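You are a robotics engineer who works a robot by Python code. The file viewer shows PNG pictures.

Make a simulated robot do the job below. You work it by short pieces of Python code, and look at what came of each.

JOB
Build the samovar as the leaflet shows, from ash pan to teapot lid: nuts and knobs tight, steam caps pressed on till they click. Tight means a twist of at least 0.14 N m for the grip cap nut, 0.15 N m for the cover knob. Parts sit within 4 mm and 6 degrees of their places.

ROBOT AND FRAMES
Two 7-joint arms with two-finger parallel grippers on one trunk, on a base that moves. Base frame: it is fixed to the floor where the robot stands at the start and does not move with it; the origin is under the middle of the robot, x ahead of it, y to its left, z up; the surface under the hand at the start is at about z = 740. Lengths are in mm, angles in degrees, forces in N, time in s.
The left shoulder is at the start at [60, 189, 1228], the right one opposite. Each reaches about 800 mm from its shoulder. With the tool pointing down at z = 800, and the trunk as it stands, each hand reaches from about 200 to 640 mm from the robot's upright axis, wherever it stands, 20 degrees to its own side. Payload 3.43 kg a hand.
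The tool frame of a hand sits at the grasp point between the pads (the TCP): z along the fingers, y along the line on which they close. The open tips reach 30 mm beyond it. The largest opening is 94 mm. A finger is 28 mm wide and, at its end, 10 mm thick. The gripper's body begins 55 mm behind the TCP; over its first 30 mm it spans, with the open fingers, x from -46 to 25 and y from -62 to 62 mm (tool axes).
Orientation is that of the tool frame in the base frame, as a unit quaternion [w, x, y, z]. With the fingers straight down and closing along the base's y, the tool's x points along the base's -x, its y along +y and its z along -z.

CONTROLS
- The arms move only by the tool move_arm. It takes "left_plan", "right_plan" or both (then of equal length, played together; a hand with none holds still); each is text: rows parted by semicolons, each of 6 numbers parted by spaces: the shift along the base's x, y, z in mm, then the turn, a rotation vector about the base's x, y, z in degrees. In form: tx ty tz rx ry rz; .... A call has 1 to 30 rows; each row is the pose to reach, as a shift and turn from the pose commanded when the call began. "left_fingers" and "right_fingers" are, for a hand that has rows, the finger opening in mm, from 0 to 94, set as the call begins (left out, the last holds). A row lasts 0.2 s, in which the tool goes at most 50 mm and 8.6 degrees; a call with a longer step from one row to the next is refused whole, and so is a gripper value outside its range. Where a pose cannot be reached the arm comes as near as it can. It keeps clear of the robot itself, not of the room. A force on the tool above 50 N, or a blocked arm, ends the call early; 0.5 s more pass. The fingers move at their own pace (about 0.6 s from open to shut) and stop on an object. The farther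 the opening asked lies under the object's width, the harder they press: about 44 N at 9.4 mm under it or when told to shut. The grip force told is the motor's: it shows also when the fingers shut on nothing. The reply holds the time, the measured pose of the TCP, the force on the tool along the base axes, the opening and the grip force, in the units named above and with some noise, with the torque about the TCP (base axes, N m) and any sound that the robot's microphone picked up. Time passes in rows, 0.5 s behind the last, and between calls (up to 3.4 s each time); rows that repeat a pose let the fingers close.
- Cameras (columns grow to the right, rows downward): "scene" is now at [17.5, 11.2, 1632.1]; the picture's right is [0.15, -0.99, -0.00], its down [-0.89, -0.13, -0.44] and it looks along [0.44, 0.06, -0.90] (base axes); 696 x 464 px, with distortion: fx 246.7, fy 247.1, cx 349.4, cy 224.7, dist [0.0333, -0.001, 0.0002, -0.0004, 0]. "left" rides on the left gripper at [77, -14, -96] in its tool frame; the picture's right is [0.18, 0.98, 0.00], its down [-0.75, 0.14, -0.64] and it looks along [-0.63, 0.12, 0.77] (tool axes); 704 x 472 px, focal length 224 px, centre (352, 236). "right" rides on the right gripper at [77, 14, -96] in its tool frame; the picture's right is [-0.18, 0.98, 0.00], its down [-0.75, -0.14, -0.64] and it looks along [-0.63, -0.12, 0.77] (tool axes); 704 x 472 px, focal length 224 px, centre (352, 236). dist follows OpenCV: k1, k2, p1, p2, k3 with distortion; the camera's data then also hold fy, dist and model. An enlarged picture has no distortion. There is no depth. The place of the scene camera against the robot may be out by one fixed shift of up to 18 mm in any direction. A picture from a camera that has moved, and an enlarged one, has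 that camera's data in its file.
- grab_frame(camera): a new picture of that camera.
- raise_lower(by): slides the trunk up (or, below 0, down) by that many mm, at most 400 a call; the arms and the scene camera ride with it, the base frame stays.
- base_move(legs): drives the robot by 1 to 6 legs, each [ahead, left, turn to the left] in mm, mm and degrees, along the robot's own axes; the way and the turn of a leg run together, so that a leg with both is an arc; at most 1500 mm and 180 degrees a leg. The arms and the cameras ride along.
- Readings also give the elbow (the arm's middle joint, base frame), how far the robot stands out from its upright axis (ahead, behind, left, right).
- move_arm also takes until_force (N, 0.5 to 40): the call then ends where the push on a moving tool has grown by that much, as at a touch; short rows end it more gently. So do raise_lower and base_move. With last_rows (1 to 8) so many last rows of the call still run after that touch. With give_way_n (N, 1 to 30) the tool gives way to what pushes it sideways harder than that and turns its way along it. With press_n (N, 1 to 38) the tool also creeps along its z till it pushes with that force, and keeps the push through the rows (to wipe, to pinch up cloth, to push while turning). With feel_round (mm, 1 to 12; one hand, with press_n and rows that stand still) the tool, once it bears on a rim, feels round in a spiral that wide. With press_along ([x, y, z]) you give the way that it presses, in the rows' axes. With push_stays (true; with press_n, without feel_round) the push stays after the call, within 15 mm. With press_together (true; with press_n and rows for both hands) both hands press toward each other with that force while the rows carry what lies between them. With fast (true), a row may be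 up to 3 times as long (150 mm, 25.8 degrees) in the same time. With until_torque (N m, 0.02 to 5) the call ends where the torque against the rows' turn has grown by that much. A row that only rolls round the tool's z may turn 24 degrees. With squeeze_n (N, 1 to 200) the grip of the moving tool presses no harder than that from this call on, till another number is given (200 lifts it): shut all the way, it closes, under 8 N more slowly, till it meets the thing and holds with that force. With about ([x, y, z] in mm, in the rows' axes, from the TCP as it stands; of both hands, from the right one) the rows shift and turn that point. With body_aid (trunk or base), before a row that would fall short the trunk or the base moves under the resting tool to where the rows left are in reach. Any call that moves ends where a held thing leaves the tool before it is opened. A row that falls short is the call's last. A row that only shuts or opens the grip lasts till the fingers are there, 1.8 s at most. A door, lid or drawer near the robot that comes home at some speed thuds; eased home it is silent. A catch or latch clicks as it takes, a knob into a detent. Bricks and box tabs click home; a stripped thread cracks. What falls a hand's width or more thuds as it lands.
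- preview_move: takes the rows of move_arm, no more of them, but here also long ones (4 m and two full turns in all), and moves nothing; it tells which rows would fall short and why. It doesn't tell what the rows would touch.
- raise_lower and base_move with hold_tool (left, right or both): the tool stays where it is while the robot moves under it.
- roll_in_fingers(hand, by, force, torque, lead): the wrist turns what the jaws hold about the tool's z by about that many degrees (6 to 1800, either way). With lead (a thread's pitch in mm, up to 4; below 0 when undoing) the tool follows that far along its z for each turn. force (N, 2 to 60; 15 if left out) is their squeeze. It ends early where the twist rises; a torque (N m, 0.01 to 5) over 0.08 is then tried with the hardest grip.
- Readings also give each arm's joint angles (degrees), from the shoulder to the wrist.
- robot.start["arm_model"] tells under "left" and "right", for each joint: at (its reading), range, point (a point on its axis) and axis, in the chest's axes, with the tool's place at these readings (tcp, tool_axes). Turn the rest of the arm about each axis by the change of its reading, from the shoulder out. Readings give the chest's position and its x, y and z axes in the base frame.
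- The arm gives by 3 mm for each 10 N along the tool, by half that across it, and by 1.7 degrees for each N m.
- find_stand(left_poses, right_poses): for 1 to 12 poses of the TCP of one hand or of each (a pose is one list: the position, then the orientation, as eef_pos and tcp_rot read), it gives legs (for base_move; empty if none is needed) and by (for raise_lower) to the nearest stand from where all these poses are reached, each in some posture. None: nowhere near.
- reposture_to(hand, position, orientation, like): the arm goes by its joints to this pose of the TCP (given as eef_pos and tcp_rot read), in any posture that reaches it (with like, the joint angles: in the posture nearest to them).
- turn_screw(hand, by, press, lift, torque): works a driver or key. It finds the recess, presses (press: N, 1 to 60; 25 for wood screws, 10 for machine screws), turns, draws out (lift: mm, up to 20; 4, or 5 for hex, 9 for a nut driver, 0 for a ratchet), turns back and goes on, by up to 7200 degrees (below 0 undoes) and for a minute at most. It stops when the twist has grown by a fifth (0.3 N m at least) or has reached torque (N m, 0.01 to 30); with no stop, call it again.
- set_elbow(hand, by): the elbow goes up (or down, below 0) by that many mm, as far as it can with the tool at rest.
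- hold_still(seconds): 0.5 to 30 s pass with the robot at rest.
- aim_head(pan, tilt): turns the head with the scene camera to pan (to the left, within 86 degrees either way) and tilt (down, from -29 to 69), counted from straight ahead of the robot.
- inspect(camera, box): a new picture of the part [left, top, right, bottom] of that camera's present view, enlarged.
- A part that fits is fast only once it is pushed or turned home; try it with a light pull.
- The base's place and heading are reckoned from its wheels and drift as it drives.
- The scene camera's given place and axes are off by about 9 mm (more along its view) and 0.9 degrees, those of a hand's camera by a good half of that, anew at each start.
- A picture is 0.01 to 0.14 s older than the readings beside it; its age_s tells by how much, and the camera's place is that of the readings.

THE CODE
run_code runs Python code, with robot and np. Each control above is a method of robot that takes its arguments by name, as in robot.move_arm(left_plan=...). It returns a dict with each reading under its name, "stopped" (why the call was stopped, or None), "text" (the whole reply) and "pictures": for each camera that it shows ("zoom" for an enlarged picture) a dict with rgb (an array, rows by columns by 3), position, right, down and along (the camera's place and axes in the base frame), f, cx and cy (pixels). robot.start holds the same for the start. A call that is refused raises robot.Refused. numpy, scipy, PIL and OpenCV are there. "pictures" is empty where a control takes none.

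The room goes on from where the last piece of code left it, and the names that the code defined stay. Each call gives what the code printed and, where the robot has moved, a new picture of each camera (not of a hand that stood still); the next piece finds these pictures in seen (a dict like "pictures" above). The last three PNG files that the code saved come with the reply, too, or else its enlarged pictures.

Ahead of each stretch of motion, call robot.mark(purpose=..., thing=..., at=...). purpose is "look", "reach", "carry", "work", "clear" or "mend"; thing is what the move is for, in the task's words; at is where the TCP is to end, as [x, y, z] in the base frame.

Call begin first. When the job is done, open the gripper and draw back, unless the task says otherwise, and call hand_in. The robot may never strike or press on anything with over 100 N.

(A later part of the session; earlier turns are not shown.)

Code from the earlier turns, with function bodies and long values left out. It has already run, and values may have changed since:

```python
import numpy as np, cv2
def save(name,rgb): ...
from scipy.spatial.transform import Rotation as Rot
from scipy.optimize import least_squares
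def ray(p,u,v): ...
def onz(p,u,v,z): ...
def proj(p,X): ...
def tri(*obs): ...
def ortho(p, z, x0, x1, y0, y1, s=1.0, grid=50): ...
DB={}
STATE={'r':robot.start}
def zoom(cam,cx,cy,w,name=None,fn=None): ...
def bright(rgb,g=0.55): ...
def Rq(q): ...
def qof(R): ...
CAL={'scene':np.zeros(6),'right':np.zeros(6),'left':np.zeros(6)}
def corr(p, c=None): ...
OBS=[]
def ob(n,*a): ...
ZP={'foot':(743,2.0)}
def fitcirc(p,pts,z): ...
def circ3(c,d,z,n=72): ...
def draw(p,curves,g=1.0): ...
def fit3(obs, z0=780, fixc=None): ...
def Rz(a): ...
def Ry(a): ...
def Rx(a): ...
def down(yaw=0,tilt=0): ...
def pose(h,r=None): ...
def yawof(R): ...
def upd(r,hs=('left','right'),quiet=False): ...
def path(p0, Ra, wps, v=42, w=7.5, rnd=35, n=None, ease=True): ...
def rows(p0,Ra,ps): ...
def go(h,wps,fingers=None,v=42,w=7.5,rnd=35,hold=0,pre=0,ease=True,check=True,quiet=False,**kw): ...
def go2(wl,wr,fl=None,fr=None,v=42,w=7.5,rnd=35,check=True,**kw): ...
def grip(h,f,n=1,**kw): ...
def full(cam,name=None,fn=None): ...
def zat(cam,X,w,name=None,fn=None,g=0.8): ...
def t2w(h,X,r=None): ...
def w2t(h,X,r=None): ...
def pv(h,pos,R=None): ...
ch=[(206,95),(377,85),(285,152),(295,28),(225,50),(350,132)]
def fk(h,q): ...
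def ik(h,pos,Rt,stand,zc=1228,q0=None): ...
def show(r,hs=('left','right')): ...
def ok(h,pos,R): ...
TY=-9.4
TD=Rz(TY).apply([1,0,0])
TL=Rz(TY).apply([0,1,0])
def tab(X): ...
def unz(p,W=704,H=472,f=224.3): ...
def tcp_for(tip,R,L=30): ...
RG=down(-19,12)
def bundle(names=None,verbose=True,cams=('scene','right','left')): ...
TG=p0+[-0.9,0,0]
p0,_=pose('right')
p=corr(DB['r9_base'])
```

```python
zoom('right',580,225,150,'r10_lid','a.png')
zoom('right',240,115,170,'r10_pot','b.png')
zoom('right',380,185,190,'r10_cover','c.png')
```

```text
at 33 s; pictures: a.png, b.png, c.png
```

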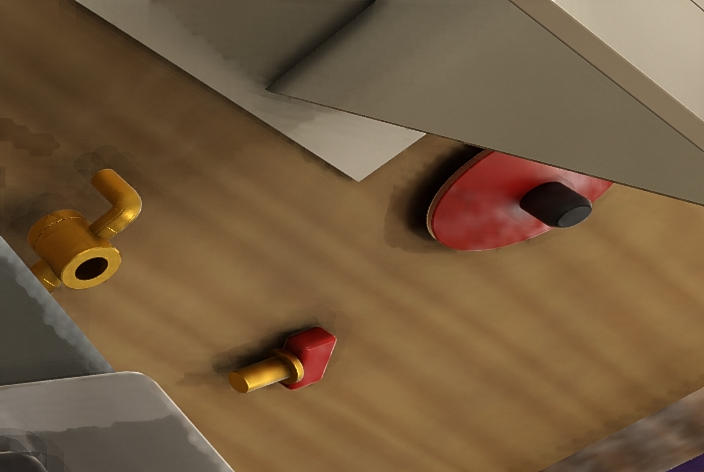

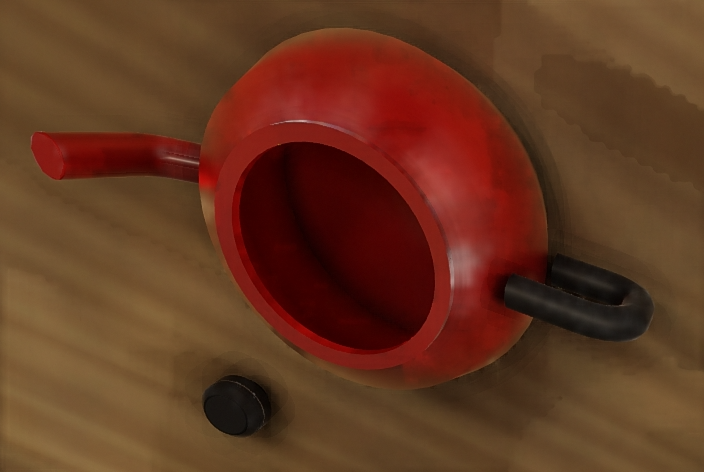

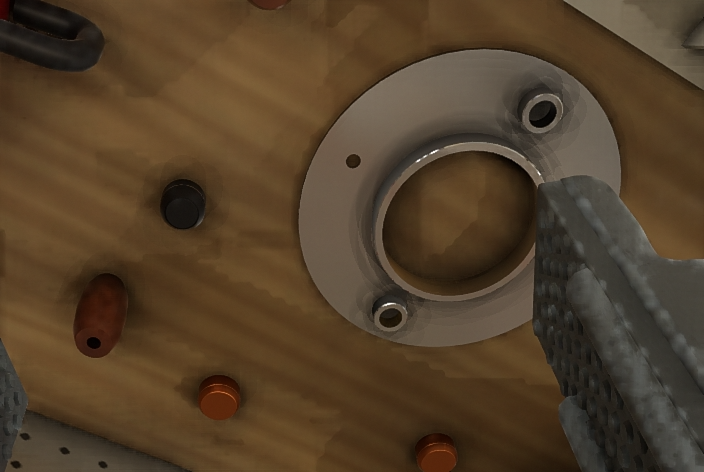

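```python
for n,uv in [('holeR',(353.5,161)),('nozN',(542.5,113)),('nozF',(390.5,317.5)),('knobL',(181,213)),('gripF',(94,343)),('capR',(219,405)),('capL',(438,461))]: ob(n,'r10_cover',uv)
ob('spout','r10_pot',(47.5,156)); ob('knobR','r10_pot',(226,414))
ob('tap','r10_lid',(91.5,268),'l1_tap',(360.5,238)); ob('stemend','r10_lid',(238,382),'l1_key',(246,290))
cal,P=bundle(); CAL.update(cal)
p=corr(DB['r10_lid'])
print('lid',[fitcirc(p,[(430,225),(470,250),(550,230),(612,185),(490,152),(445,190)],z) for z in (748,754)],[onz(p,574,216,z).round(1) for z in (765,772)])
print('leaflet foot',onz(p,358,181,743).round(1),tab(onz(p,358,181,743)))
rp_=corr(DB['r10_pot']); r5=corr(DB['r5_pot']); r1=corr(DB['r1_cover']); sg=corr(DB['s_grate'])
print('pot mouth in',fit3([(rp_,[(232,205),(300,141),(435,275),(375,354),(280,305),(390,185)]),(r5,[(454,175),(510,224),(600,204),(690,150),(500,95),(620,15)]),(sg,[(50,137),(128,205),(75,252),(110,160)])],815))
print('pot mouth out',fit3([(rp_,[(216,205),(295,122),(450,275),(375,369),(270,315),(400,172)]),(r5,[(432,180),(510,238),(600,219),(690,172),(490,82)]),(sg,[(50,128),(139,205),(75,263)])],815))
def wt(d,l,z=0): return d*TD+l*TL+np.array([0,0,z])
def stand(d,l,psi): w=wt(d,l); return (w[0],w[1],TY+psi)
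C_=stand(115,490,0); print(C_)
for z in (925,1000): print(ik('right',[735,370,z],down(TY+28),C_,1236))
for th in (35,45,55):
    Rk=down(-45,th); print(th,ik('left',tcp_for([653,585,752],Rk),Rk,C_,1236))
```

```text
scene [-3.08  1.56  1.97 -0.71 -0.1  -0.08]
right [-0.36 -0.33  0.68 -0.25 -0.41 -0.1 ]
left [ 0.8  -3.43 -2.31  0.15 -0.01 -0.01]
{'capL': [(752.7), (187.9), (756.1)], 'capR': [(752.1), (41.2), (755.1)], 'foot': [(475.3), (105.6), (743.4)], 'gratepost': [(599.2), (-362.3), (769.2)], 'gripF': [(698.7), (-39.2), (798.1)], 'gripN': [(514.5), (-5.8), (795.9)], 'holeL': [(611.4), (190.1), (743.9)], 'holeR': [(588.7), (63.7), (744.9)], 'knobL': [(633.6), (-12.2), (762.9)], 'knobR': [(660.9), (-228.3), (762.8)], 'nozF': [(662.1), (115.4), (754.5)], 'nozN': [(536.7), (138.7), (753.5)], 'nutL': [(737.5), (-135.4), (757.7)], 'nutR': [(688.2), (-427.6), (755.6)], 'panpost': [(420.7), (-347.3), (774.7)], 'pinL': [(752.7), (485.3), (880.4)], 'pinLb': [(746.1), (482.2), (823.5)], 'pinRb': [(713.3), (256.4), (819.5)], 'spout': [(562.6), (-248.6), (813.2)], 'stemend': [(669.4), (556.8), (757.6)], 'studL': [(744.5), (435.1), (909.9)], 'studR': [(724.9), (308.1), (909.5)], 'tap': [(616.8), (390.0), (788.1)]}
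rms 0.4861455512448331 [(('nozF', 'l1_cover'), array([-0.2,  2.1])), (('knobL', 'l1_cover'), array([ 0.1, -2.1])), (('nozF', 'r10_cover'), array([ 0.3, -1.8]))]
left [ 357.  367. 1122.] [ 0.15 -0.09  0.01  0.03 -0.02 -0.02]
left [ 463.  371. 1162.] [-0.08 -0.13 -0.13 -0.01  0.02  0.02]
right [ 252. -108.  988.] [ 0.2  -0.14 -0.19 -0.    0.03  0.  ]
right [ 302. -337. 1182.] [-0.31 -0.15  0.13  0.01 -0.05 -0.03]
right [ 345. -332.  949.] [ 0.81  0.02  0.03  0.01  0.05 -0.04]
right [ 373. -288.  993.] [-0.06  0.29 -0.44 -0.02  0.01  0.04]
right [ 446.  -33. 1150.] [-0.5   0.12 -0.02 -0.01 -0.08  0.04]
right [ 513. -316.  892.] [-0.07 -0.17  0.55 -0.01 -0.01 -0.03]
scene [  18.   11. 1632.] [-0.08  0.03 -0.05 -0.02 -0.02  0.01]
scene [  18.   12. 1632.] [ 0.06 -0.02  0.06  0.    0.02 -0.01]
lid [(array([535.5, 591.4]), np.float64(74.0), np.float64(0.5)), (array([534.2, 582.1]), np.float64(72.8), np.float64(0.5))] [array([537., 600., 765.]), array([535.4, 588.4, 772. ])]
leaflet foot [558.  520.9 743. ] [465.5 605.1 743. ]
pot mouth in (array([ 562.9, -160.5,  819.4,   61.5]), 2.86)
pot mouth out (array([ 562.5, -160.1,  820. ,   71.6]), 2.22)
(np.float64(193.48552008319638), np.float64(464.63787352962845), -9.4)
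(array([-21.,  64.,  20.,  49.,   0.,  47.,  -7.]), 0.0)
(array([-21.,  54.,  20.,  54.,   0.,  52.,  -7.]), 0.0)
35 (array([ 17.,  83.,   9., 103., -40., -45., -17.]), 0.0)
45 (array([ 23.,  88.,  10., 100., -47., -56., -18.]), 0.0)
55 (array([ 28.,  94.,  10.,  95., -54., -65., -19.]), 0.0)
at 33 s; pictures: none, as the robot has not moved
```

```python
def leg_to(st,frm=None):
    x,y,h=STATE['r']['robot x, y, heading'] if frm is None else frm
    d=Rz(-h).apply([st[0]-x,st[1]-y,0]); th=st[2]-h
    k=1 if abs(th)<1e-3 else np.sin(np.radians(th/2))/np.radians(th/2)
    v=Rz(-th/2).apply(d)/k
    return [round(float(v[0]),1),round(float(v[1]),1),round(float(th),1)]
L=leg_to(C_); print(L)
r=upd(robot.base_move(legs=[L]))
```

```text
[152.1, 480.4, -9.4]
t 36.7 stopped: None | robot [187.8, 477.0, -9.0] chest z 1236.5
left [ 778.8  774.7 1064.2] yaw -9.1 z [ 0.002 -0.    -1.   ] F [-0.3, 0.1, 0.6] T [0.0, 0.02, 0.01] open 94.0 grip 0.0 q [22.3, 48.0, 10.2, 66.5, 0.0, 55.1, -22.3]
right [ 698.9  386.7 1050.4] yaw 19.3 z [-0.005  0.003 -1.   ] F [-0.1, 0.7, -0.9] T [0.02, 0.03, 0.01] open 93.9 grip 0.0 q [-21.1, 50.7, -0.7, 81.9, 0.4, 48.1, -7.4]
at 37 s; pictures: scene, right, left
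```

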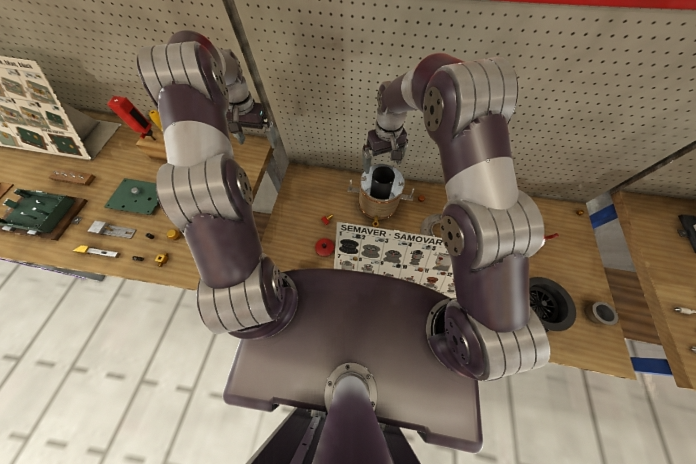

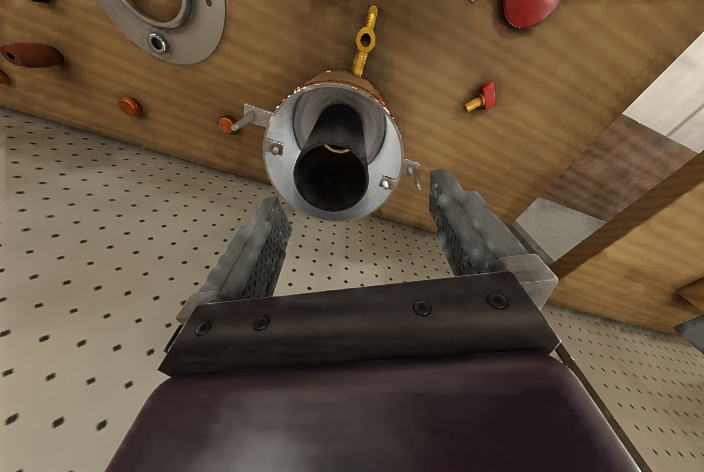

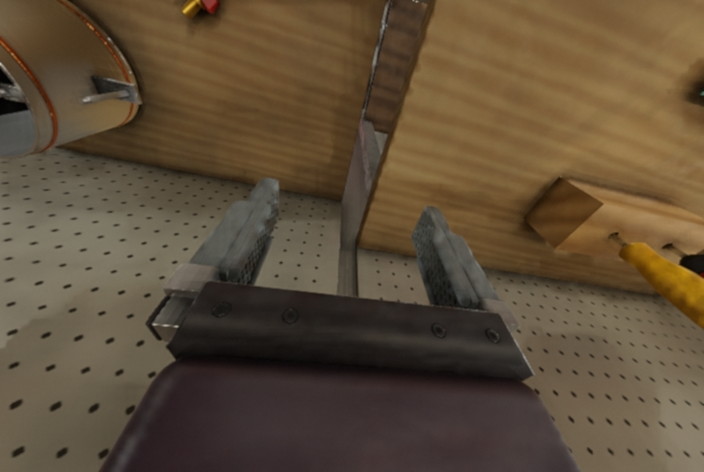

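```python
zoom('right',328,140,230,'r11_body','a.png')
zoom('right',430,65,200,'r11_key','b.png')
zoom('right',170,70,210,'r11_cover','c.png')
```

```text
at 37 s; pictures: a.png, b.png, c.png
```

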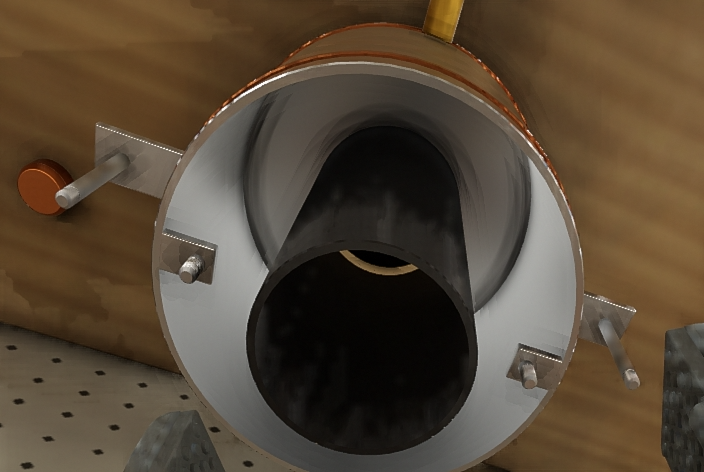

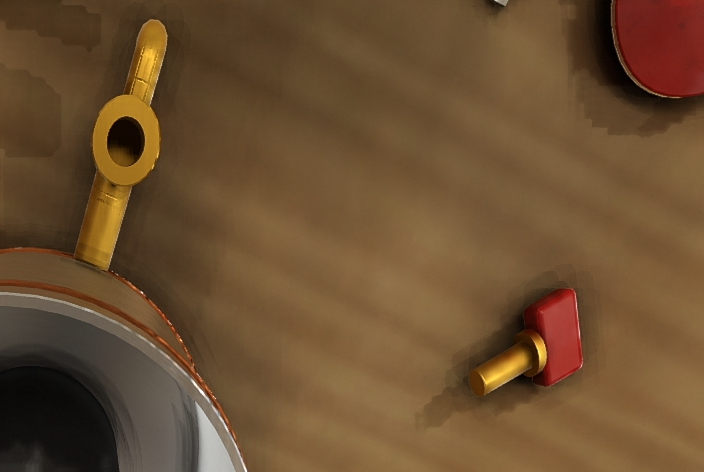

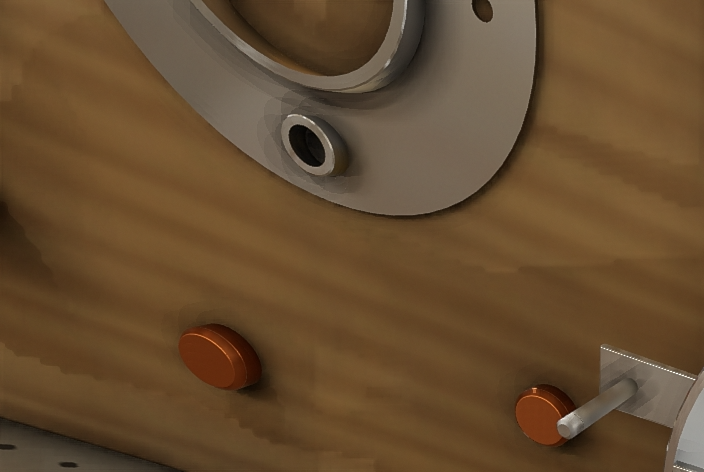

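```python
zoom('scene',380,192,90,'s2_body','a.png')
zoom('scene',328,233,70,'s2_key','b.png')
zoom('right',480,97,60,'r11_key2','c.png')
```

```text
at 37 s; pictures: a.png, b.png, c.png
```

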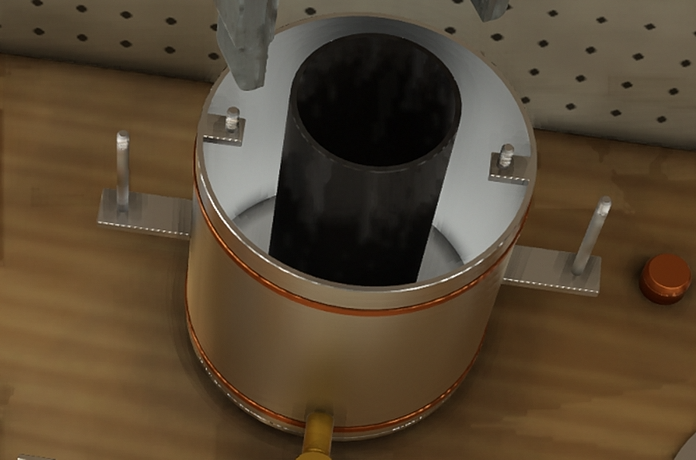

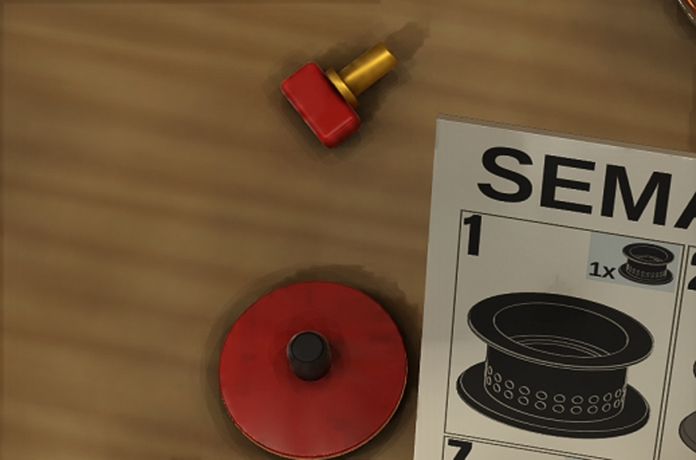

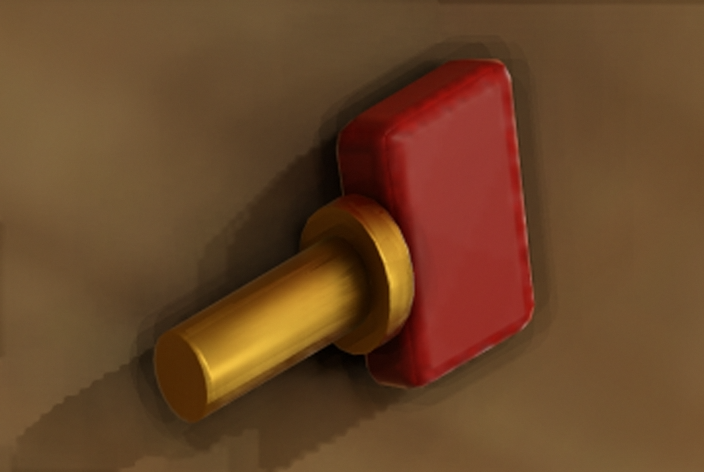

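```python
OFF={}
def skey(r): return tuple(r['robot x, y, heading'])
S0K=skey(robot.start); OFF[S0K]=np.zeros(3)
LAST={'off':S0K}
def getoff(k):
    if k not in OFF:
        near=[q for q in OFF if np.abs(np.array(q)-k).max()<0.5]
        if near: return OFF[near[-1]]
        pk=LAST['off']; o=OFF[pk]; c=np.array([*pk[:2],0]); X=np.array([*k[:2],0])
        d=Rz(o[2]).apply(X-c)+c+[o[0],o[1],0]-X
        OFF[k]=np.array([d[0],d[1],o[2]]); LAST['off']=k
    return OFF[k]
def o2w(X,k=None,o=None):
    k=k or skey(STATE['r']); o=getoff(k) if o is None else o; c=np.array([k[0],k[1],0])
    return Rz(o[2]).apply(np.array(X,float)-c)+c+[o[0],o[1],0]
def w2o(X,k=None):
    k=k or skey(STATE['r']); o=getoff(k); c=np.array([k[0],k[1],0])
    return Rz(-o[2]).apply(np.array(X,float)-c-[o[0],o[1],0])+c
def corr(p,c=None,o=None):
    c=CAL[p['cam']] if c is None else c
    k=skey(p['read']); o=getoff(k) if o is None else o
    M=np.stack([p['right'],p['down'],p['along']],1); U,_,Vt=np.linalg.svd(M); M=U@Vt
    M2=Rz(o[2]).as_matrix()@M@Rot.from_rotvec(np.radians(c[3:])).as_matrix()
    q=dict(p); q['position']=o2w(np.array(p['position'])+M@c[:3],k,o); q['right'],q['down'],q['along']=M2.T
    return q
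def pose(h,r=None):
    r=r or STATE['r']; k=skey(r); o=getoff(k)
    return o2w(r[h+'_eef_pos'],k),Rz(o[2])*Rq(r[h+'_tcp_rot'])
def rows(p0,Ra,ps):
    Q=Rz(-getoff(skey(STATE['r']))[2])
    return '; '.join(' '.join('%.2f'%x for x in np.r_[Q.apply(p-p0),Q.apply(np.degrees((R*Ra.inv()).as_rotvec()))]) for p,R in ps)
def here():
    k=skey(STATE['r']); o=getoff(k); return (k[0]+o[0],k[1]+o[1],k[2]+o[2])
def mark(purpose,thing,at): robot.mark(purpose=purpose,thing=thing,at=[round(float(v),1) for v in w2o(at)])
def drive(st,**kw):
    L=leg_to(st,here()); print('leg',L); r=robot.base_move(legs=[L],**kw); upd(r); print('here',np.round(here(),1)); return r
def bundle(verbose=True,cams=('scene','right','left'),only=None):
    cnt={}
    for o in OBS: cnt[o[0]]=cnt.get(o[0],0)+1
    obs=[o for o in OBS if cnt[o[0]]>1]
    pts=sorted(set(o[0] for o in obs))
    key=lambda pn:(DB[pn]['cam'],)+tuple(np.round(DB[pn]['position'],0))
    views=sorted(set(key(o[1]) for o in obs)); vi={k:i for i,k in enumerate(views)}
    sts=[k for k in dict.fromkeys(skey(DB[o[1]]['read']) for o in obs) if k!=S0K]
    X0=[tri(*[(corr(DB[o[1]]),o[2],o[3]) for o in obs if o[0]==n])[0] for n in pts]
    nc=len(cams); nv=len(views); ns=len(sts)
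    x0=np.concatenate([CAL[c] for c in cams]+[np.zeros(6*nv)]+[getoff(k) for k in sts]+X0)
    pri={'scene':np.array([10,10,12,.55,.55,.55]),'right':np.array([2.8,2.8,3.5,.32,.32,.32]),'left':np.array([2.8,2.8,3.5,.32,.32,.32])}
    a=6*nc; b=a+6*nv; c_=b+3*ns; pi={n:i for i,n in enumerate(pts)}
    bypic={}
    for i,o in enumerate(obs): bypic.setdefault(o[1],[]).append(i)
    UV=np.array([o[2:] for o in obs],float); PI=np.array([pi[o[0]] for o in obs])
    def unpack(x):
        O={k:x[b+3*i:b+3*i+3] for i,k in enumerate(sts)}; O[S0K]=np.zeros(3)
        return {c:x[6*i:6*i+6] for i,c in enumerate(cams)},x[a:b].reshape(-1,6),O,x[c_:].reshape(-1,3)
    from scipy.sparse import lil_matrix
    zp=[(pi[n],z,s) for n,(z,s) in ZP.items() if n in pi]
    nres=2*len(obs)+c_+len(zp); Sp=lil_matrix((nres,len(x0)),dtype=int)
    for i,o in enumerate(obs):
        p=DB[o[1]]; ci=cams.index(p['cam']); v=vi[key(o[1])]; k=skey(p['read'])
        cols=list(range(6*ci,6*ci+6))+list(range(a+6*v,a+6*v+6))+list(range(c_+3*PI[i],c_+3*PI[i]+3))
        if k in sts: j=sts.index(k); cols+=list(range(b+3*j,b+3*j+3))
        for rr in (2*i,2*i+1): Sp[rr,cols]=1
    for j in range(c_): Sp[2*len(obs)+j,j]=1
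    for j,(i,z,s) in enumerate(zp): Sp[2*len(obs)+c_+j,c_+3*i+2]=1
    sig=np.concatenate([pri[c] for c in cams]+[np.tile([.8,.8,.8,.1,.1,.1],nv),np.tile([40,40,3.],ns)])
    def res(x):
        cal,V,O,X=unpack(x); r=np.zeros((len(obs),2))
        for pn,ii in bypic.items():
            p=corr(DB[pn],cal[DB[pn]['cam']]+V[vi[key(pn)]],O[skey(DB[pn]['read'])])
            r[ii]=(proj(p,X[PI[ii]])-UV[ii])/p['f']/0.001
        return np.r_[r.ravel(),x[:c_]/sig,[(X[i,2]-z)/s for i,z,s in zp]]
    from scipy.optimize._numdiff import approx_derivative,group_columns
    Sc=Sp.tocsr(); gr=group_columns(Sc)
    jac=lambda x: approx_derivative(res,x,sparsity=(Sc,gr),abs_step=1e-4).toarray()
    s=least_squares(res,x0,jac=jac,loss='soft_l1',f_scale=1.5,max_nfev=40); cal,V,O,X=unpack(s.x)
    CAL.update(cal); OFF.update(O); P={n:X[i] for n,i in pi.items()}
    rr=s.fun[:2*len(obs)].reshape(-1,2)
    if verbose:
        for c in cal: print(c,cal[c].round(2))
        print({k:O[k].round(2).tolist() for k in sts})
        print({n:P[n].round(1).tolist() for n in P if only is None or n in only})
        print('rms %.2f'%np.sqrt(np.mean(rr**2)),[(obs[i][:2],rr[i].round(1).tolist()) for i in np.argsort(-np.abs(rr).max(1))[:3]])
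    return P
for n,uv in [('pinL',(632,381)),('pinLb',(606,324)),('studL',(530,382)),('studR',(187,274)),('pinRb',(120,163)),('pinR',(64,200))]: ob(n,'r11_body',uv)
for n,uv in [('pinL',(122.5,134)),('pinLb',(123,207)),('studL',(233,111)),('studR',(507,148)),('pinRb',(579,272)),('pinR',(607,201)),('capL',(668,269))]: ob(n,'s2_body',uv)
ob('pinR','s_body',(546,232)); ob('tap','r11_key',(126,141)); ob('stemend','r11_key2',(180,376))
for n,uv in [('holeL',(482.5,7)),('nozF',(307,145)),('capR',(207,361)),('capL',(540,420))]: ob(n,'r11_cover',uv)
ob('lid','r10_lid',(574,216),'s2_key',(307,349))
P=bundle()
r11=corr(DB['r11_body']); s2=corr(DB['s2_body']); s=corr(DB['s_body']); l=corr(DB['l1_body'])
ch11=[(247,340),(478,355),(362,240),(365,456),(280,265),(445,275),(285,425),(445,425)]
print('chimney',fit3([(r11,ch11),(s2,[(291,95),(462,105),(376,33),(372,171)]),(s,ch),(l,[(214,385),(422,405),(315,329),(320,464),(245,345),(395,355)])],935))
print('chimney r',fitcirc(r11,ch11,932))
print('rim',fit3([(r11,[(152,265),(584,290),(365,62),(215,130),(520,130),(215,430),(535,425)]),(s2,[(194,140),(538,165),(365,293),(365,13)])],895))
```

```text
scene [-4.5   3.13  3.05 -0.63 -0.05 -0.04]
right [-0.04 -0.09  0.45 -0.2  -0.47 -0.09]
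left [-0.15 -4.2  -3.   -0.01  0.12  0.02]
{(187.8, 477.0, -9.0): [3.66, -0.86, 0.53]}
{'capL': [754.1, 188.7, 755.0], 'capR': [752.4, 41.2, 755.0], 'foot': [475.7, 105.9, 743.3], 'gratepost': [599.4, -362.3, 769.0], 'gripF': [699.2, -39.1, 797.7], 'gripN': [514.9, -5.5, 795.7], 'holeL': [611.8, 190.1, 743.7], 'holeR': [589.2, 63.9, 744.6], 'knobL': [634.1, -12.0, 762.5], 'knobR': [661.0, -228.3, 762.8], 'lid': [536.4, 584.9, 773.4], 'nozF': [663.3, 115.9, 753.7], 'nozN': [537.1, 138.8, 753.3], 'nutL': [738.2, -135.2, 757.2], 'nutR': [688.4, -427.8, 755.3], 'panpost': [421.0, -347.2, 773.9], 'pinL': [750.2, 484.2, 883.4], 'pinLb': [752.5, 486.0, 817.5], 'pinR': [715.0, 256.9, 880.8], 'pinRb': [715.3, 256.3, 819.5], 'spout': [562.7, -248.5, 813.3], 'stemend': [670.2, 558.1, 756.8], 'studL': [743.6, 434.6, 911.4], 'studR': [722.5, 308.4, 912.1], 'tap': [617.1, 390.2, 788.1]}
rms 0.67 [(('nozF', 'l1_cover'), [2.0, 3.6]), (('pinLb', 'l1_body'), [2.3, 1.2]), (('pinRb', 'r11_body'), [1.2, -2.0])]
chimney (array([733.9, 371.3, 932.9,  77.8]), 1.67)
chimney r (array([734.2, 371.4]), np.float64(78.1), np.float64(0.62))
rim (array([735.7, 371.8, 897.1, 161.5]), 2.68)
at 37 s; pictures: none, as the robot has not moved
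```

```python
rk=corr(DB['r11_key2']); sk=corr(DB['s2_key']); lk=corr(DB['l1_key']); r10=corr(DB['r10_lid'])
KC={}
for n,a,b,c in [('on',(510,62),(331,149),(430,140)),('of',(535,318),(281,84),(463,262)),('in',(392,135),(360,120),(358,182)),('if',(422,388),(312,62),(395,295))]:
    X,e=tri((rk,*a),(sk,*b),(lk,*c)); KC[n]=X; print(n,X.round(1),e)
def keymodel(c,R,L=31,H=17,T=12,cr=9.5,ct=4,sr=5.8,sl=24):
    # local: z = stem direction, y = long axis of the head, x = thickness
    cur=[]
    s=np.linspace(-1,1,14)
    for a in (-1,1):
        for b in (-1,1):
            cur+= [np.c_[s*T/2,0*s+a*L/2,0*s+b*H/2],np.c_[0*s+a*T/2,s*L/2,0*s+b*H/2],np.c_[0*s+a*T/2,0*s+b*L/2,s*H/2]]
    for r_,z in [(cr,H/2),(cr,H/2+ct),(sr,H/2+ct),(sr,H/2+ct+sl)]: cur.append(circ3([0,0],2*r_,z,36))
    return [c+R.apply(k) for k in cur]
u=(KC['of']+KC['if']-KC['on']-KC['in'])/2; a=(KC['in']+KC['if']-KC['on']-KC['of'])/2
print('u',u.round(1),np.linalg.norm(u),'a',a.round(1),np.linalg.norm(a))
top=sum(KC.values())/4; print('top',top.round(1),'stem end',P['stemend'].round(1))
def keyR(yaw,pitch): return Rz(yaw)*Ry(90-pitch)
kyaw=np.degrees(np.arctan2(u[1],u[0]))-90; print(kyaw)
kc=top+[1,-1,-6]; d=P['stemend']-kc; print(d,np.linalg.norm(d),np.degrees(np.arctan2(d[1],d[0])),np.degrees(np.arcsin(d[2]/np.linalg.norm(d))))
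KR=keyR(np.degrees(np.arctan2(d[1],d[0])),np.degrees(np.arcsin(d[2]/np.linalg.norm(d))))
m=keymodel(kc,KR,sl=np.linalg.norm(d)-12.5)
save('a.png',draw(rk,m)); save('b.png',draw(lk,m)); save('c.png',draw(sk,m))
```

```text
on [631.4 582.5 753. ] [1.8, 2.7, 1.5]
of [657.7 602.4 752.7] [0.8, 0.4, 1.1]
in [641.1 570.4 757.5] [1.2, 1.6, 1.3]
if [666.8 590.6 754.9] [1.0, 0.2, 0.9]
u [26.  20.  -1.4] 32.831116305740395 a [  9.4 -12.    3.4] 15.611589995266241
top [649.3 586.5 754.5] stem end [670.2 558.1 756.8]
-52.39046967688656
[ 19.96899796 -27.38585672   8.32408483] 34.90037845278432 -53.9015191938494 13.798608531793388
at 37 s; pictures: a.png, b.png, c.png
```

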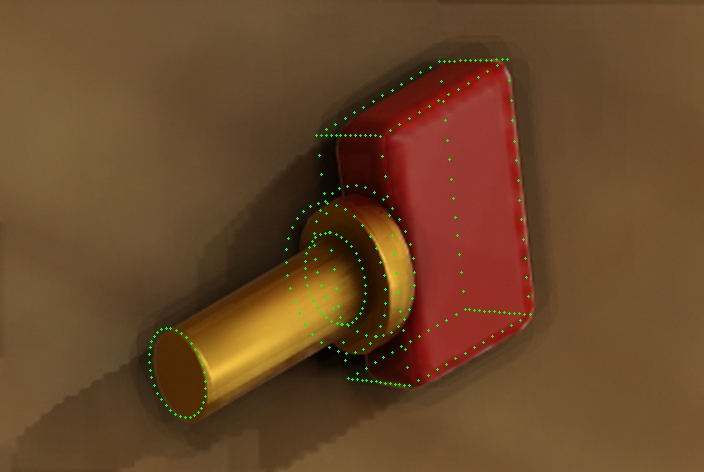

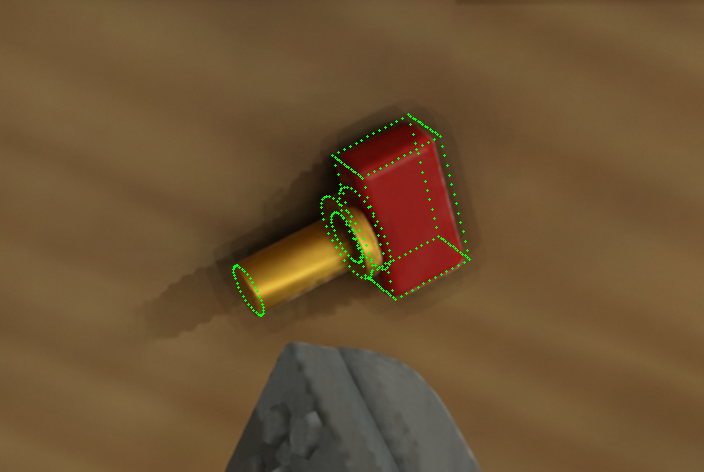

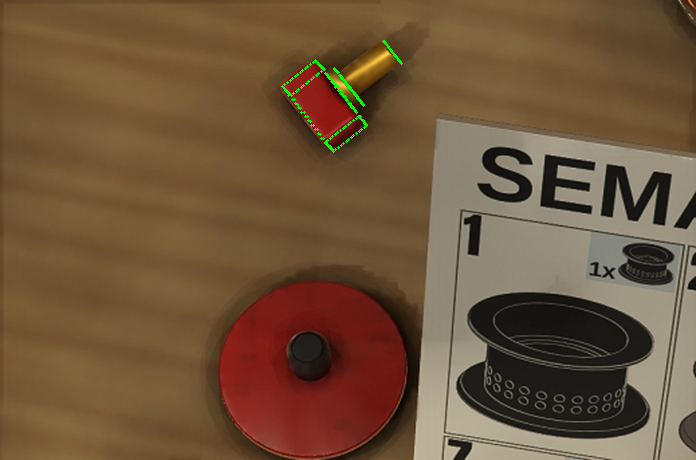

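```python
BC=np.array([733.7,371.3]); RB=down(TY+28)
KY=-53.0; RK=down(KY,45); kdir=Rz(KY).apply([1,0,0])
def ktcp(kc,zc):  # TCP so that the fingertip's low corner is under the head's middle at height zc
    Rm=RK.as_matrix(); corner=np.array([kc[0],kc[1],zc]); return corner-30*Rm[:,2]-14*Rm[:,0]
print(RK.as_matrix().round(2)); TK=ktcp(kc,743); print(TK)
mark('reach','body and tap key',[*BC,921])
r=go2([(TK+[0,25,130],down(-45,35)),(TK+[0,0,38]-12*kdir,RK)],[([*BC,985],RB)],fl=50,rnd=60)
zoom('right',352,190,300,'r12_body','a.png')
zat('left',kc,110,'l12_key','b.png')
```

```text
[[-0.43  0.8   0.43]
 [ 0.56  0.6  -0.56]
 [-0.71 -0.   -0.71]]
[643.46628685 594.50368251 774.11269837]
t 40.1 stopped: None | robot [187.8, 477.0, -9.0] chest z 1234.5
left [636.  600.8 812.3] yaw -52.7 z [ 0.427 -0.561 -0.709] F [-0.4, -0.4, 0.6] T [0.0, 0.03, 0.02] open 50.3 grip 0.1 q [21.3, 42.7, 86.9, 43.1, 107.1, 42.3, -170.2]
right [735.2 370.5 985.5] yaw 18.9 z [-0.     0.002 -1.   ] F [-0.5, -0.1, 0.1] T [-0.01, 0.01, 0.02] open 93.9 grip 0.0 q [-18.4, 64.9, -5.8, 74.3, 0.2, 46.5, -9.0]
   left joints allow a turn about the tool's z of: [10.0, -360.0] | right joints allow a turn about the tool's z of: [180.0, -160.0]
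at 40 s; pictures: scene, right, left, a.png, b.png
```

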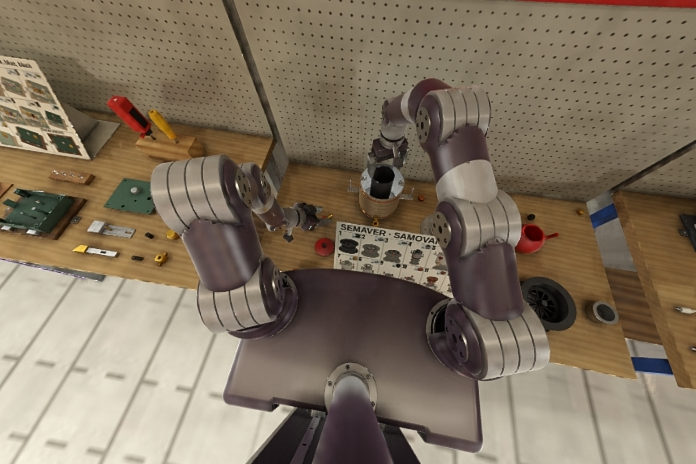

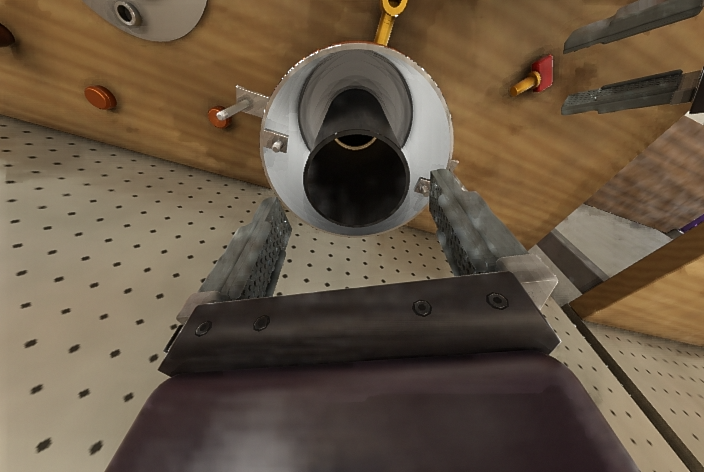

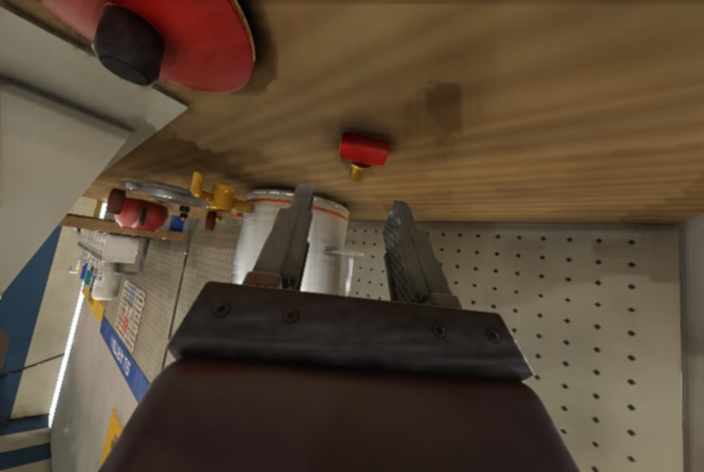

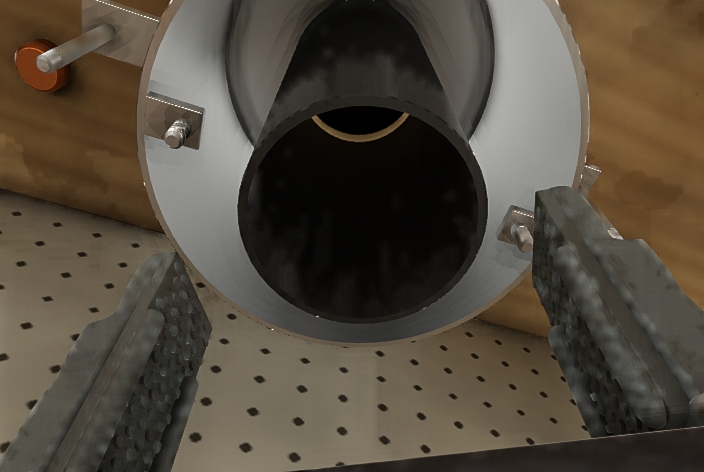

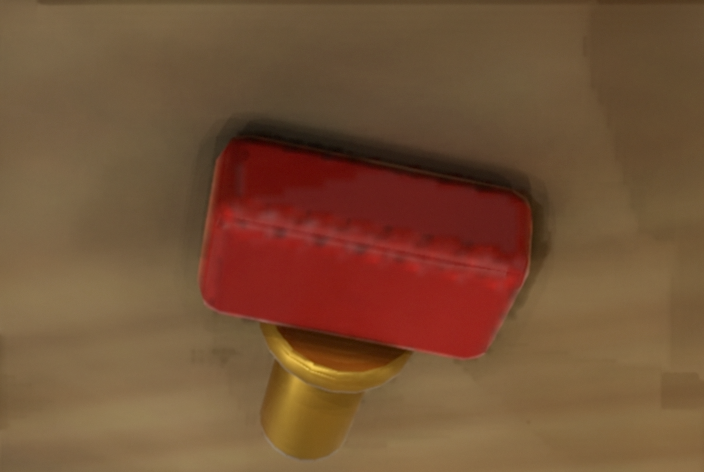

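```python
a=zoom('left',255,300,120,'l_scrA'); b=zoom('left',465,322,120,'l_scrB'); c=zoom('right',232,320,120,'r_scrA'); d=zoom('right',460,300,120,'r_scrB')
save('a.png',np.vstack([np.hstack([bright(a['rgb'],.6),bright(b['rgb'],.6)]),np.hstack([bright(c['rgb'],.6),bright(d['rgb'],.6)])]))
p=corr(zoom('left',352,200,150,'l12_fing'))
def fingers(h,r=None):
    r=r or STATE['r']; o=r[h+'_opening']/2; cur=[]
    for s in (-1,1):
        cur.append(t2w(h,[[x,s*o,30] for x in np.linspace(-14,14,15)],r)); cur.append(t2w(h,[[14,s*o,z] for z in np.linspace(-30,30,31)],r)); cur.append(t2w(h,[[14,s*y,30] for y in np.linspace(o,o+10,6)],r))
    return cur
KM=dict(L=30,H=16,T=10,cr=9,ct=3,sr=6,sl=24)
save('b.png',draw(p,fingers('left')+keymodel(kc,keyR(KY,13),**KM),0.7))
zoom('right',600,70,200,'r12_key','c.png')
```

```text
at 40 s; pictures: a.png, b.png, c.png
```

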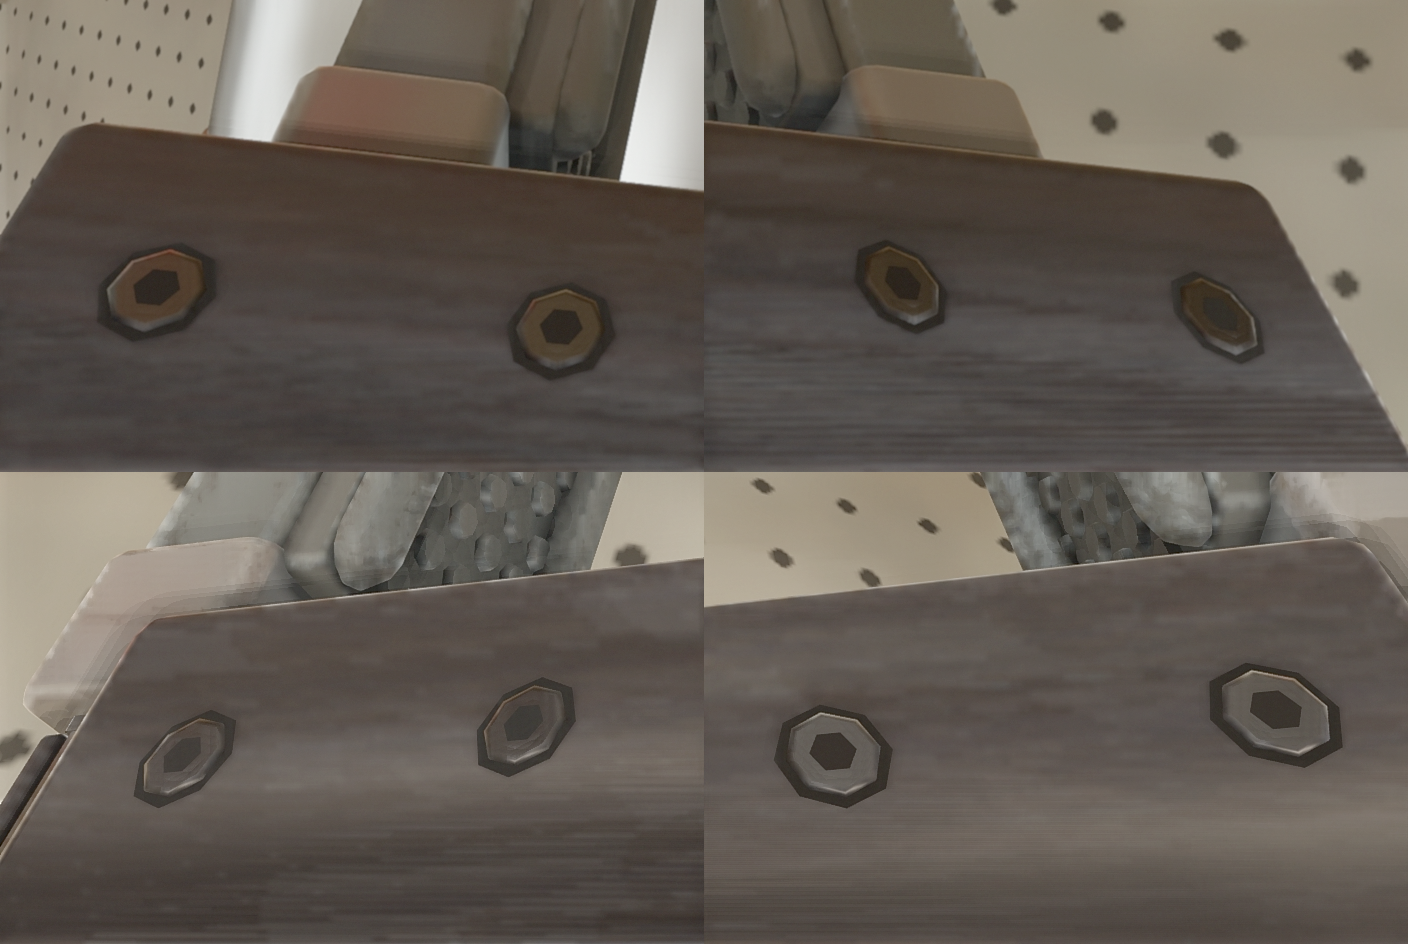

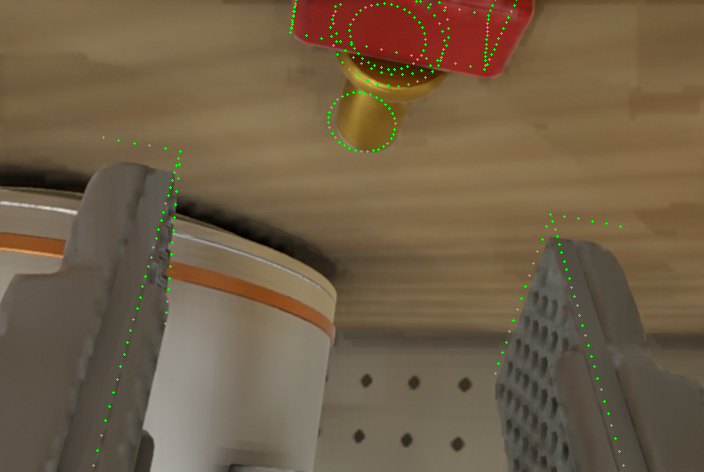

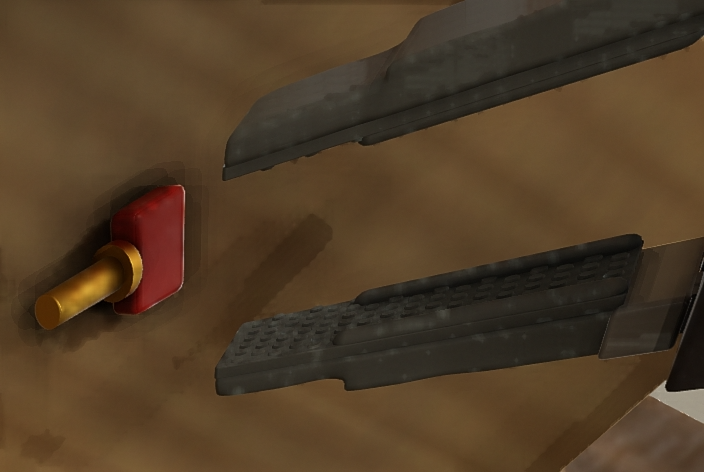

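```python
TOBS=[('l_scrA',156.5,287,'a',-1),('l_scrA',561,327,'b',-1),('l_scrB',199,283,'b',1),('l_scrB',516,314,'a',1),
('r_scrA',183,283,'a',-1),('r_scrA',524,250,'b',-1),('r_scrB',129,279,'b',1),('r_scrB',572,237,'a',1),
('l12_fing',176,172,'t',-1),('l12_fing',551,237,'t',1),('r1_fing',222,90,'t',-1),('r1_fing',471,44,'t',1),('r12_body',178,253,'t',-1),('r12_body',536,193,'t',1)]
TP=np.array([18.,-62,40,22,11,30,0]); TP0=TP.copy(); TPS=np.array([20,20,20,20,3,0.7,0.7])
def tres(cal,tp):
    r=[]
    for pn,u,v,k,s in TOBS:
        p=DB[pn]; h=p['cam']; rd=p['read']
        X={'a':[tp[0],s*tp[2],tp[1]],'b':[tp[0],s*tp[3],tp[1]],'t':[tp[4],s*(rd[h+'_opening']/2+tp[6]),tp[5]]}[k]
        Xw=t2w(h,X,rd); q=corr(p,cal[h]); dist=np.linalg.norm(Xw-q['position'])
        r+=list((proj(q,Xw)[0]-[u,v])/q['f']*dist/(0.35 if k=='t' else 0.2))
    return np.r_[r,(tp-TP0)/TPS]
def bundle(verbose=True,cams=('scene','right','left'),only=None):
    global TP
    cnt={}
    for o in OBS: cnt[o[0]]=cnt.get(o[0],0)+1
    obs=[o for o in OBS if cnt[o[0]]>1]
    pts=sorted(set(o[0] for o in obs))
    key=lambda pn:(DB[pn]['cam'],)+tuple(np.round(DB[pn]['position'],0))
    views=sorted(set(key(o[1]) for o in obs)); vi={k:i for i,k in enumerate(views)}
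    sts=[k for k in dict.fromkeys(skey(DB[o[1]]['read']) for o in obs) if k!=S0K]
    X0=[tri(*[(corr(DB[o[1]]),o[2],o[3]) for o in obs if o[0]==n])[0] for n in pts]
    nc=len(cams); nv=len(views); ns=len(sts)
    x0=np.concatenate([CAL[c] for c in cams]+[np.zeros(6*nv)]+[getoff(k) for k in sts]+X0+[TP])
    pri={'scene':np.array([10,10,12,.55,.55,.55]),'right':np.array([2.8,2.8,3.5,.32,.32,.32]),'left':np.array([2.8,2.8,3.5,.32,.32,.32])}
    a=6*nc; b=a+6*nv; c_=b+3*ns; pi={n:i for i,n in enumerate(pts)}
    bypic={}
    for i,o in enumerate(obs): bypic.setdefault(o[1],[]).append(i)
    UV=np.array([o[2:] for o in obs],float); PI=np.array([pi[o[0]] for o in obs])
    def unpack(x):
        O={k:x[b+3*i:b+3*i+3] for i,k in enumerate(sts)}; O[S0K]=np.zeros(3)
        return {c:x[6*i:6*i+6] for i,c in enumerate(cams)},x[a:b].reshape(-1,6),O,x[c_:-7].reshape(-1,3)
    from scipy.sparse import lil_matrix
    zp=[(pi[n],z,s) for n,(z,s) in ZP.items() if n in pi]
    nt=2*len(TOBS)+7
    nres=2*len(obs)+c_+len(zp)+nt; Sp=lil_matrix((nres,len(x0)),dtype=int)
    for i,o in enumerate(obs):
        p=DB[o[1]]; ci=cams.index(p['cam']); v=vi[key(o[1])]; k=skey(p['read'])
        cols=list(range(6*ci,6*ci+6))+list(range(a+6*v,a+6*v+6))+list(range(c_+3*PI[i],c_+3*PI[i]+3))
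        if k in sts: j=sts.index(k); cols+=list(range(b+3*j,b+3*j+3))
        for rr in (2*i,2*i+1): Sp[rr,cols]=1
    for j in range(c_): Sp[2*len(obs)+j,j]=1
    for j,(i,z,s) in enumerate(zp): Sp[2*len(obs)+c_+j,c_+3*i+2]=1
    Sp[nres-nt:,6:18]=1; Sp[nres-nt:,len(x0)-7:]=1
    sig=np.concatenate([pri[c] for c in cams]+[np.tile([1.,1.,1.,.12,.12,.12],nv),np.tile([40,40,3.],ns)])
    def res(x):
        cal,V,O,X=unpack(x); r=np.zeros((len(obs),2))
        for pn,ii in bypic.items():
            p=corr(DB[pn],cal[DB[pn]['cam']]+V[vi[key(pn)]],O[skey(DB[pn]['read'])])
            r[ii]=(proj(p,X[PI[ii]])-UV[ii])/p['f']/0.001
        return np.r_[r.ravel(),x[:c_]/sig,[(X[i,2]-z)/s for i,z,s in zp],tres(cal,x[-7:])]
    from scipy.optimize._numdiff import approx_derivative,group_columns
    Sc=Sp.tocsr(); gr=group_columns(Sc)
    jac=lambda x: approx_derivative(res,x,sparsity=(Sc,gr),abs_step=1e-4).toarray()
    s=least_squares(res,x0,jac=jac,loss='soft_l1',f_scale=1.5,max_nfev=40); cal,V,O,X=unpack(s.x)
    CAL.update(cal); OFF.update(O); P={n:X[i] for n,i in pi.items()}; TP=s.x[-7:]
    rr=s.fun[:2*len(obs)].reshape(-1,2)
    if verbose:
        for c in cal: print(c,cal[c].round(2))
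        print('tool pts',TP.round(1),'res %.2f'%np.sqrt(np.mean(s.fun[-nt:-7]**2)))
        print({k:O[k].round(2).tolist() for k in sts})
        print({n:P[n].round(1).tolist() for n in P if only is None or n in only})
        print('rms %.2f'%np.sqrt(np.mean(rr**2)),[(obs[i][:2],rr[i].round(1).tolist()) for i in np.argsort(-np.abs(rr).max(1))[:3]])
    return P
ob('stemend','r12_key',(46.5,312),'l12_fing',(366,124)); ob('studR','r12_body',(173,139)); ob('studL','r12_body',(527,244)); ob('pinR','r12_body',(45,64))
P=bundle()
for n in ('r12_body','l12_key'):
    q=corr(DB[n]); h=q['cam']; print(h,w2t(h,q['position'],q['read']).round(1),pose(h,q['read'])[1].inv().apply(q['along']).round(4))
r12=corr(DB['r12_body']); ch12=[(237,205),(488,212),(362,96),(362,324),(275,125),(450,128),(275,287),(450,290)]
print([fitcirc(r12,ch12,z) for z in (930,933)])
rk2=corr(DB['r12_key']); lf=corr(DB['l12_fing'])
for nm,a_,b_ in [('tip+y',(217,367),(551,237)),('tip-y',(224,178),(176,172))]:
    X,e=tri((rk2,*a_),(lf,*b_)); print(nm,w2t('left',X).round(1),e)
save('a.png',draw(rk2,fingers('left')+keymodel(kc,keyR(KY,13),**KM),0.7))
save('b.png',draw(corr(DB['l12_key']),keymodel(kc,keyR(KY,13),**KM),0.7))
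```

```text
scene [-2.34  2.5   3.26 -0.69 -0.16 -0.14]
right [-1.44 -0.49  2.05 -0.15 -0.31 -0.16]
left [-1.17 -4.67 -4.59  0.13  0.38 -0.  ]
tool pts [ 22.4 -64.2  39.7  21.8  12.2  29.8   0.8] res 1.55
{(187.8, 477.0, -9.0): [1.26, -0.62, 0.5]}
{'capL': [753.4, 188.9, 753.6], 'capR': [752.1, 41.4, 753.4], 'foot': [475.0, 105.2, 742.2], 'gratepost': [599.9, -363.0, 767.2], 'gripF': [699.1, -39.2, 796.1], 'gripN': [514.6, -6.0, 794.2], 'holeL': [611.0, 190.0, 742.5], 'holeR': [588.6, 63.6, 743.3], 'knobL': [633.9, -12.2, 761.0], 'knobR': [661.6, -228.5, 760.7], 'lid': [534.6, 585.0, 772.5], 'nozF': [662.8, 115.9, 752.2], 'nozN': [536.4, 138.3, 752.2], 'nutL': [738.4, -135.0, 755.4], 'nutR': [689.1, -428.1, 753.4], 'panpost': [421.4, -348.2, 772.3], 'pinL': [748.9, 484.4, 882.6], 'pinLb': [751.2, 486.4, 816.6], 'pinR': [714.1, 257.1, 880.0], 'pinRb': [714.5, 256.4, 818.2], 'spout': [563.3, -249.1, 811.2], 'stemend': [668.7, 558.8, 755.4], 'studL': [742.0, 434.7, 910.9], 'studR': [722.0, 308.4, 910.9], 'tap': [615.8, 390.2, 786.8]}
rms 0.67 [(('nozF', 'l1_cover'), [2.2, 3.7]), (('pinLb', 'l1_body'), [2.0, 1.2]), (('knobL', 'l1_cover'), [0.1, -2.0])]
right [ 74.9  14.  -96.2] [-0.6302 -0.125   0.7663]
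left [ 80.7 -15.8 -97.7] [-0.6267  0.1218  0.7697]
[(array([734.5, 372.9]), np.float64(78.2), np.float64(1.03)), (array([733. , 372.6]), np.float64(76.6), np.float64(1.01))]
tip+y [ 6.  32.3 36.2] [4.4, 4.4]
tip-y [  7.9 -22.7  35.1] [4.1, 4.1]
at 40 s; pictures: a.png, b.png
```

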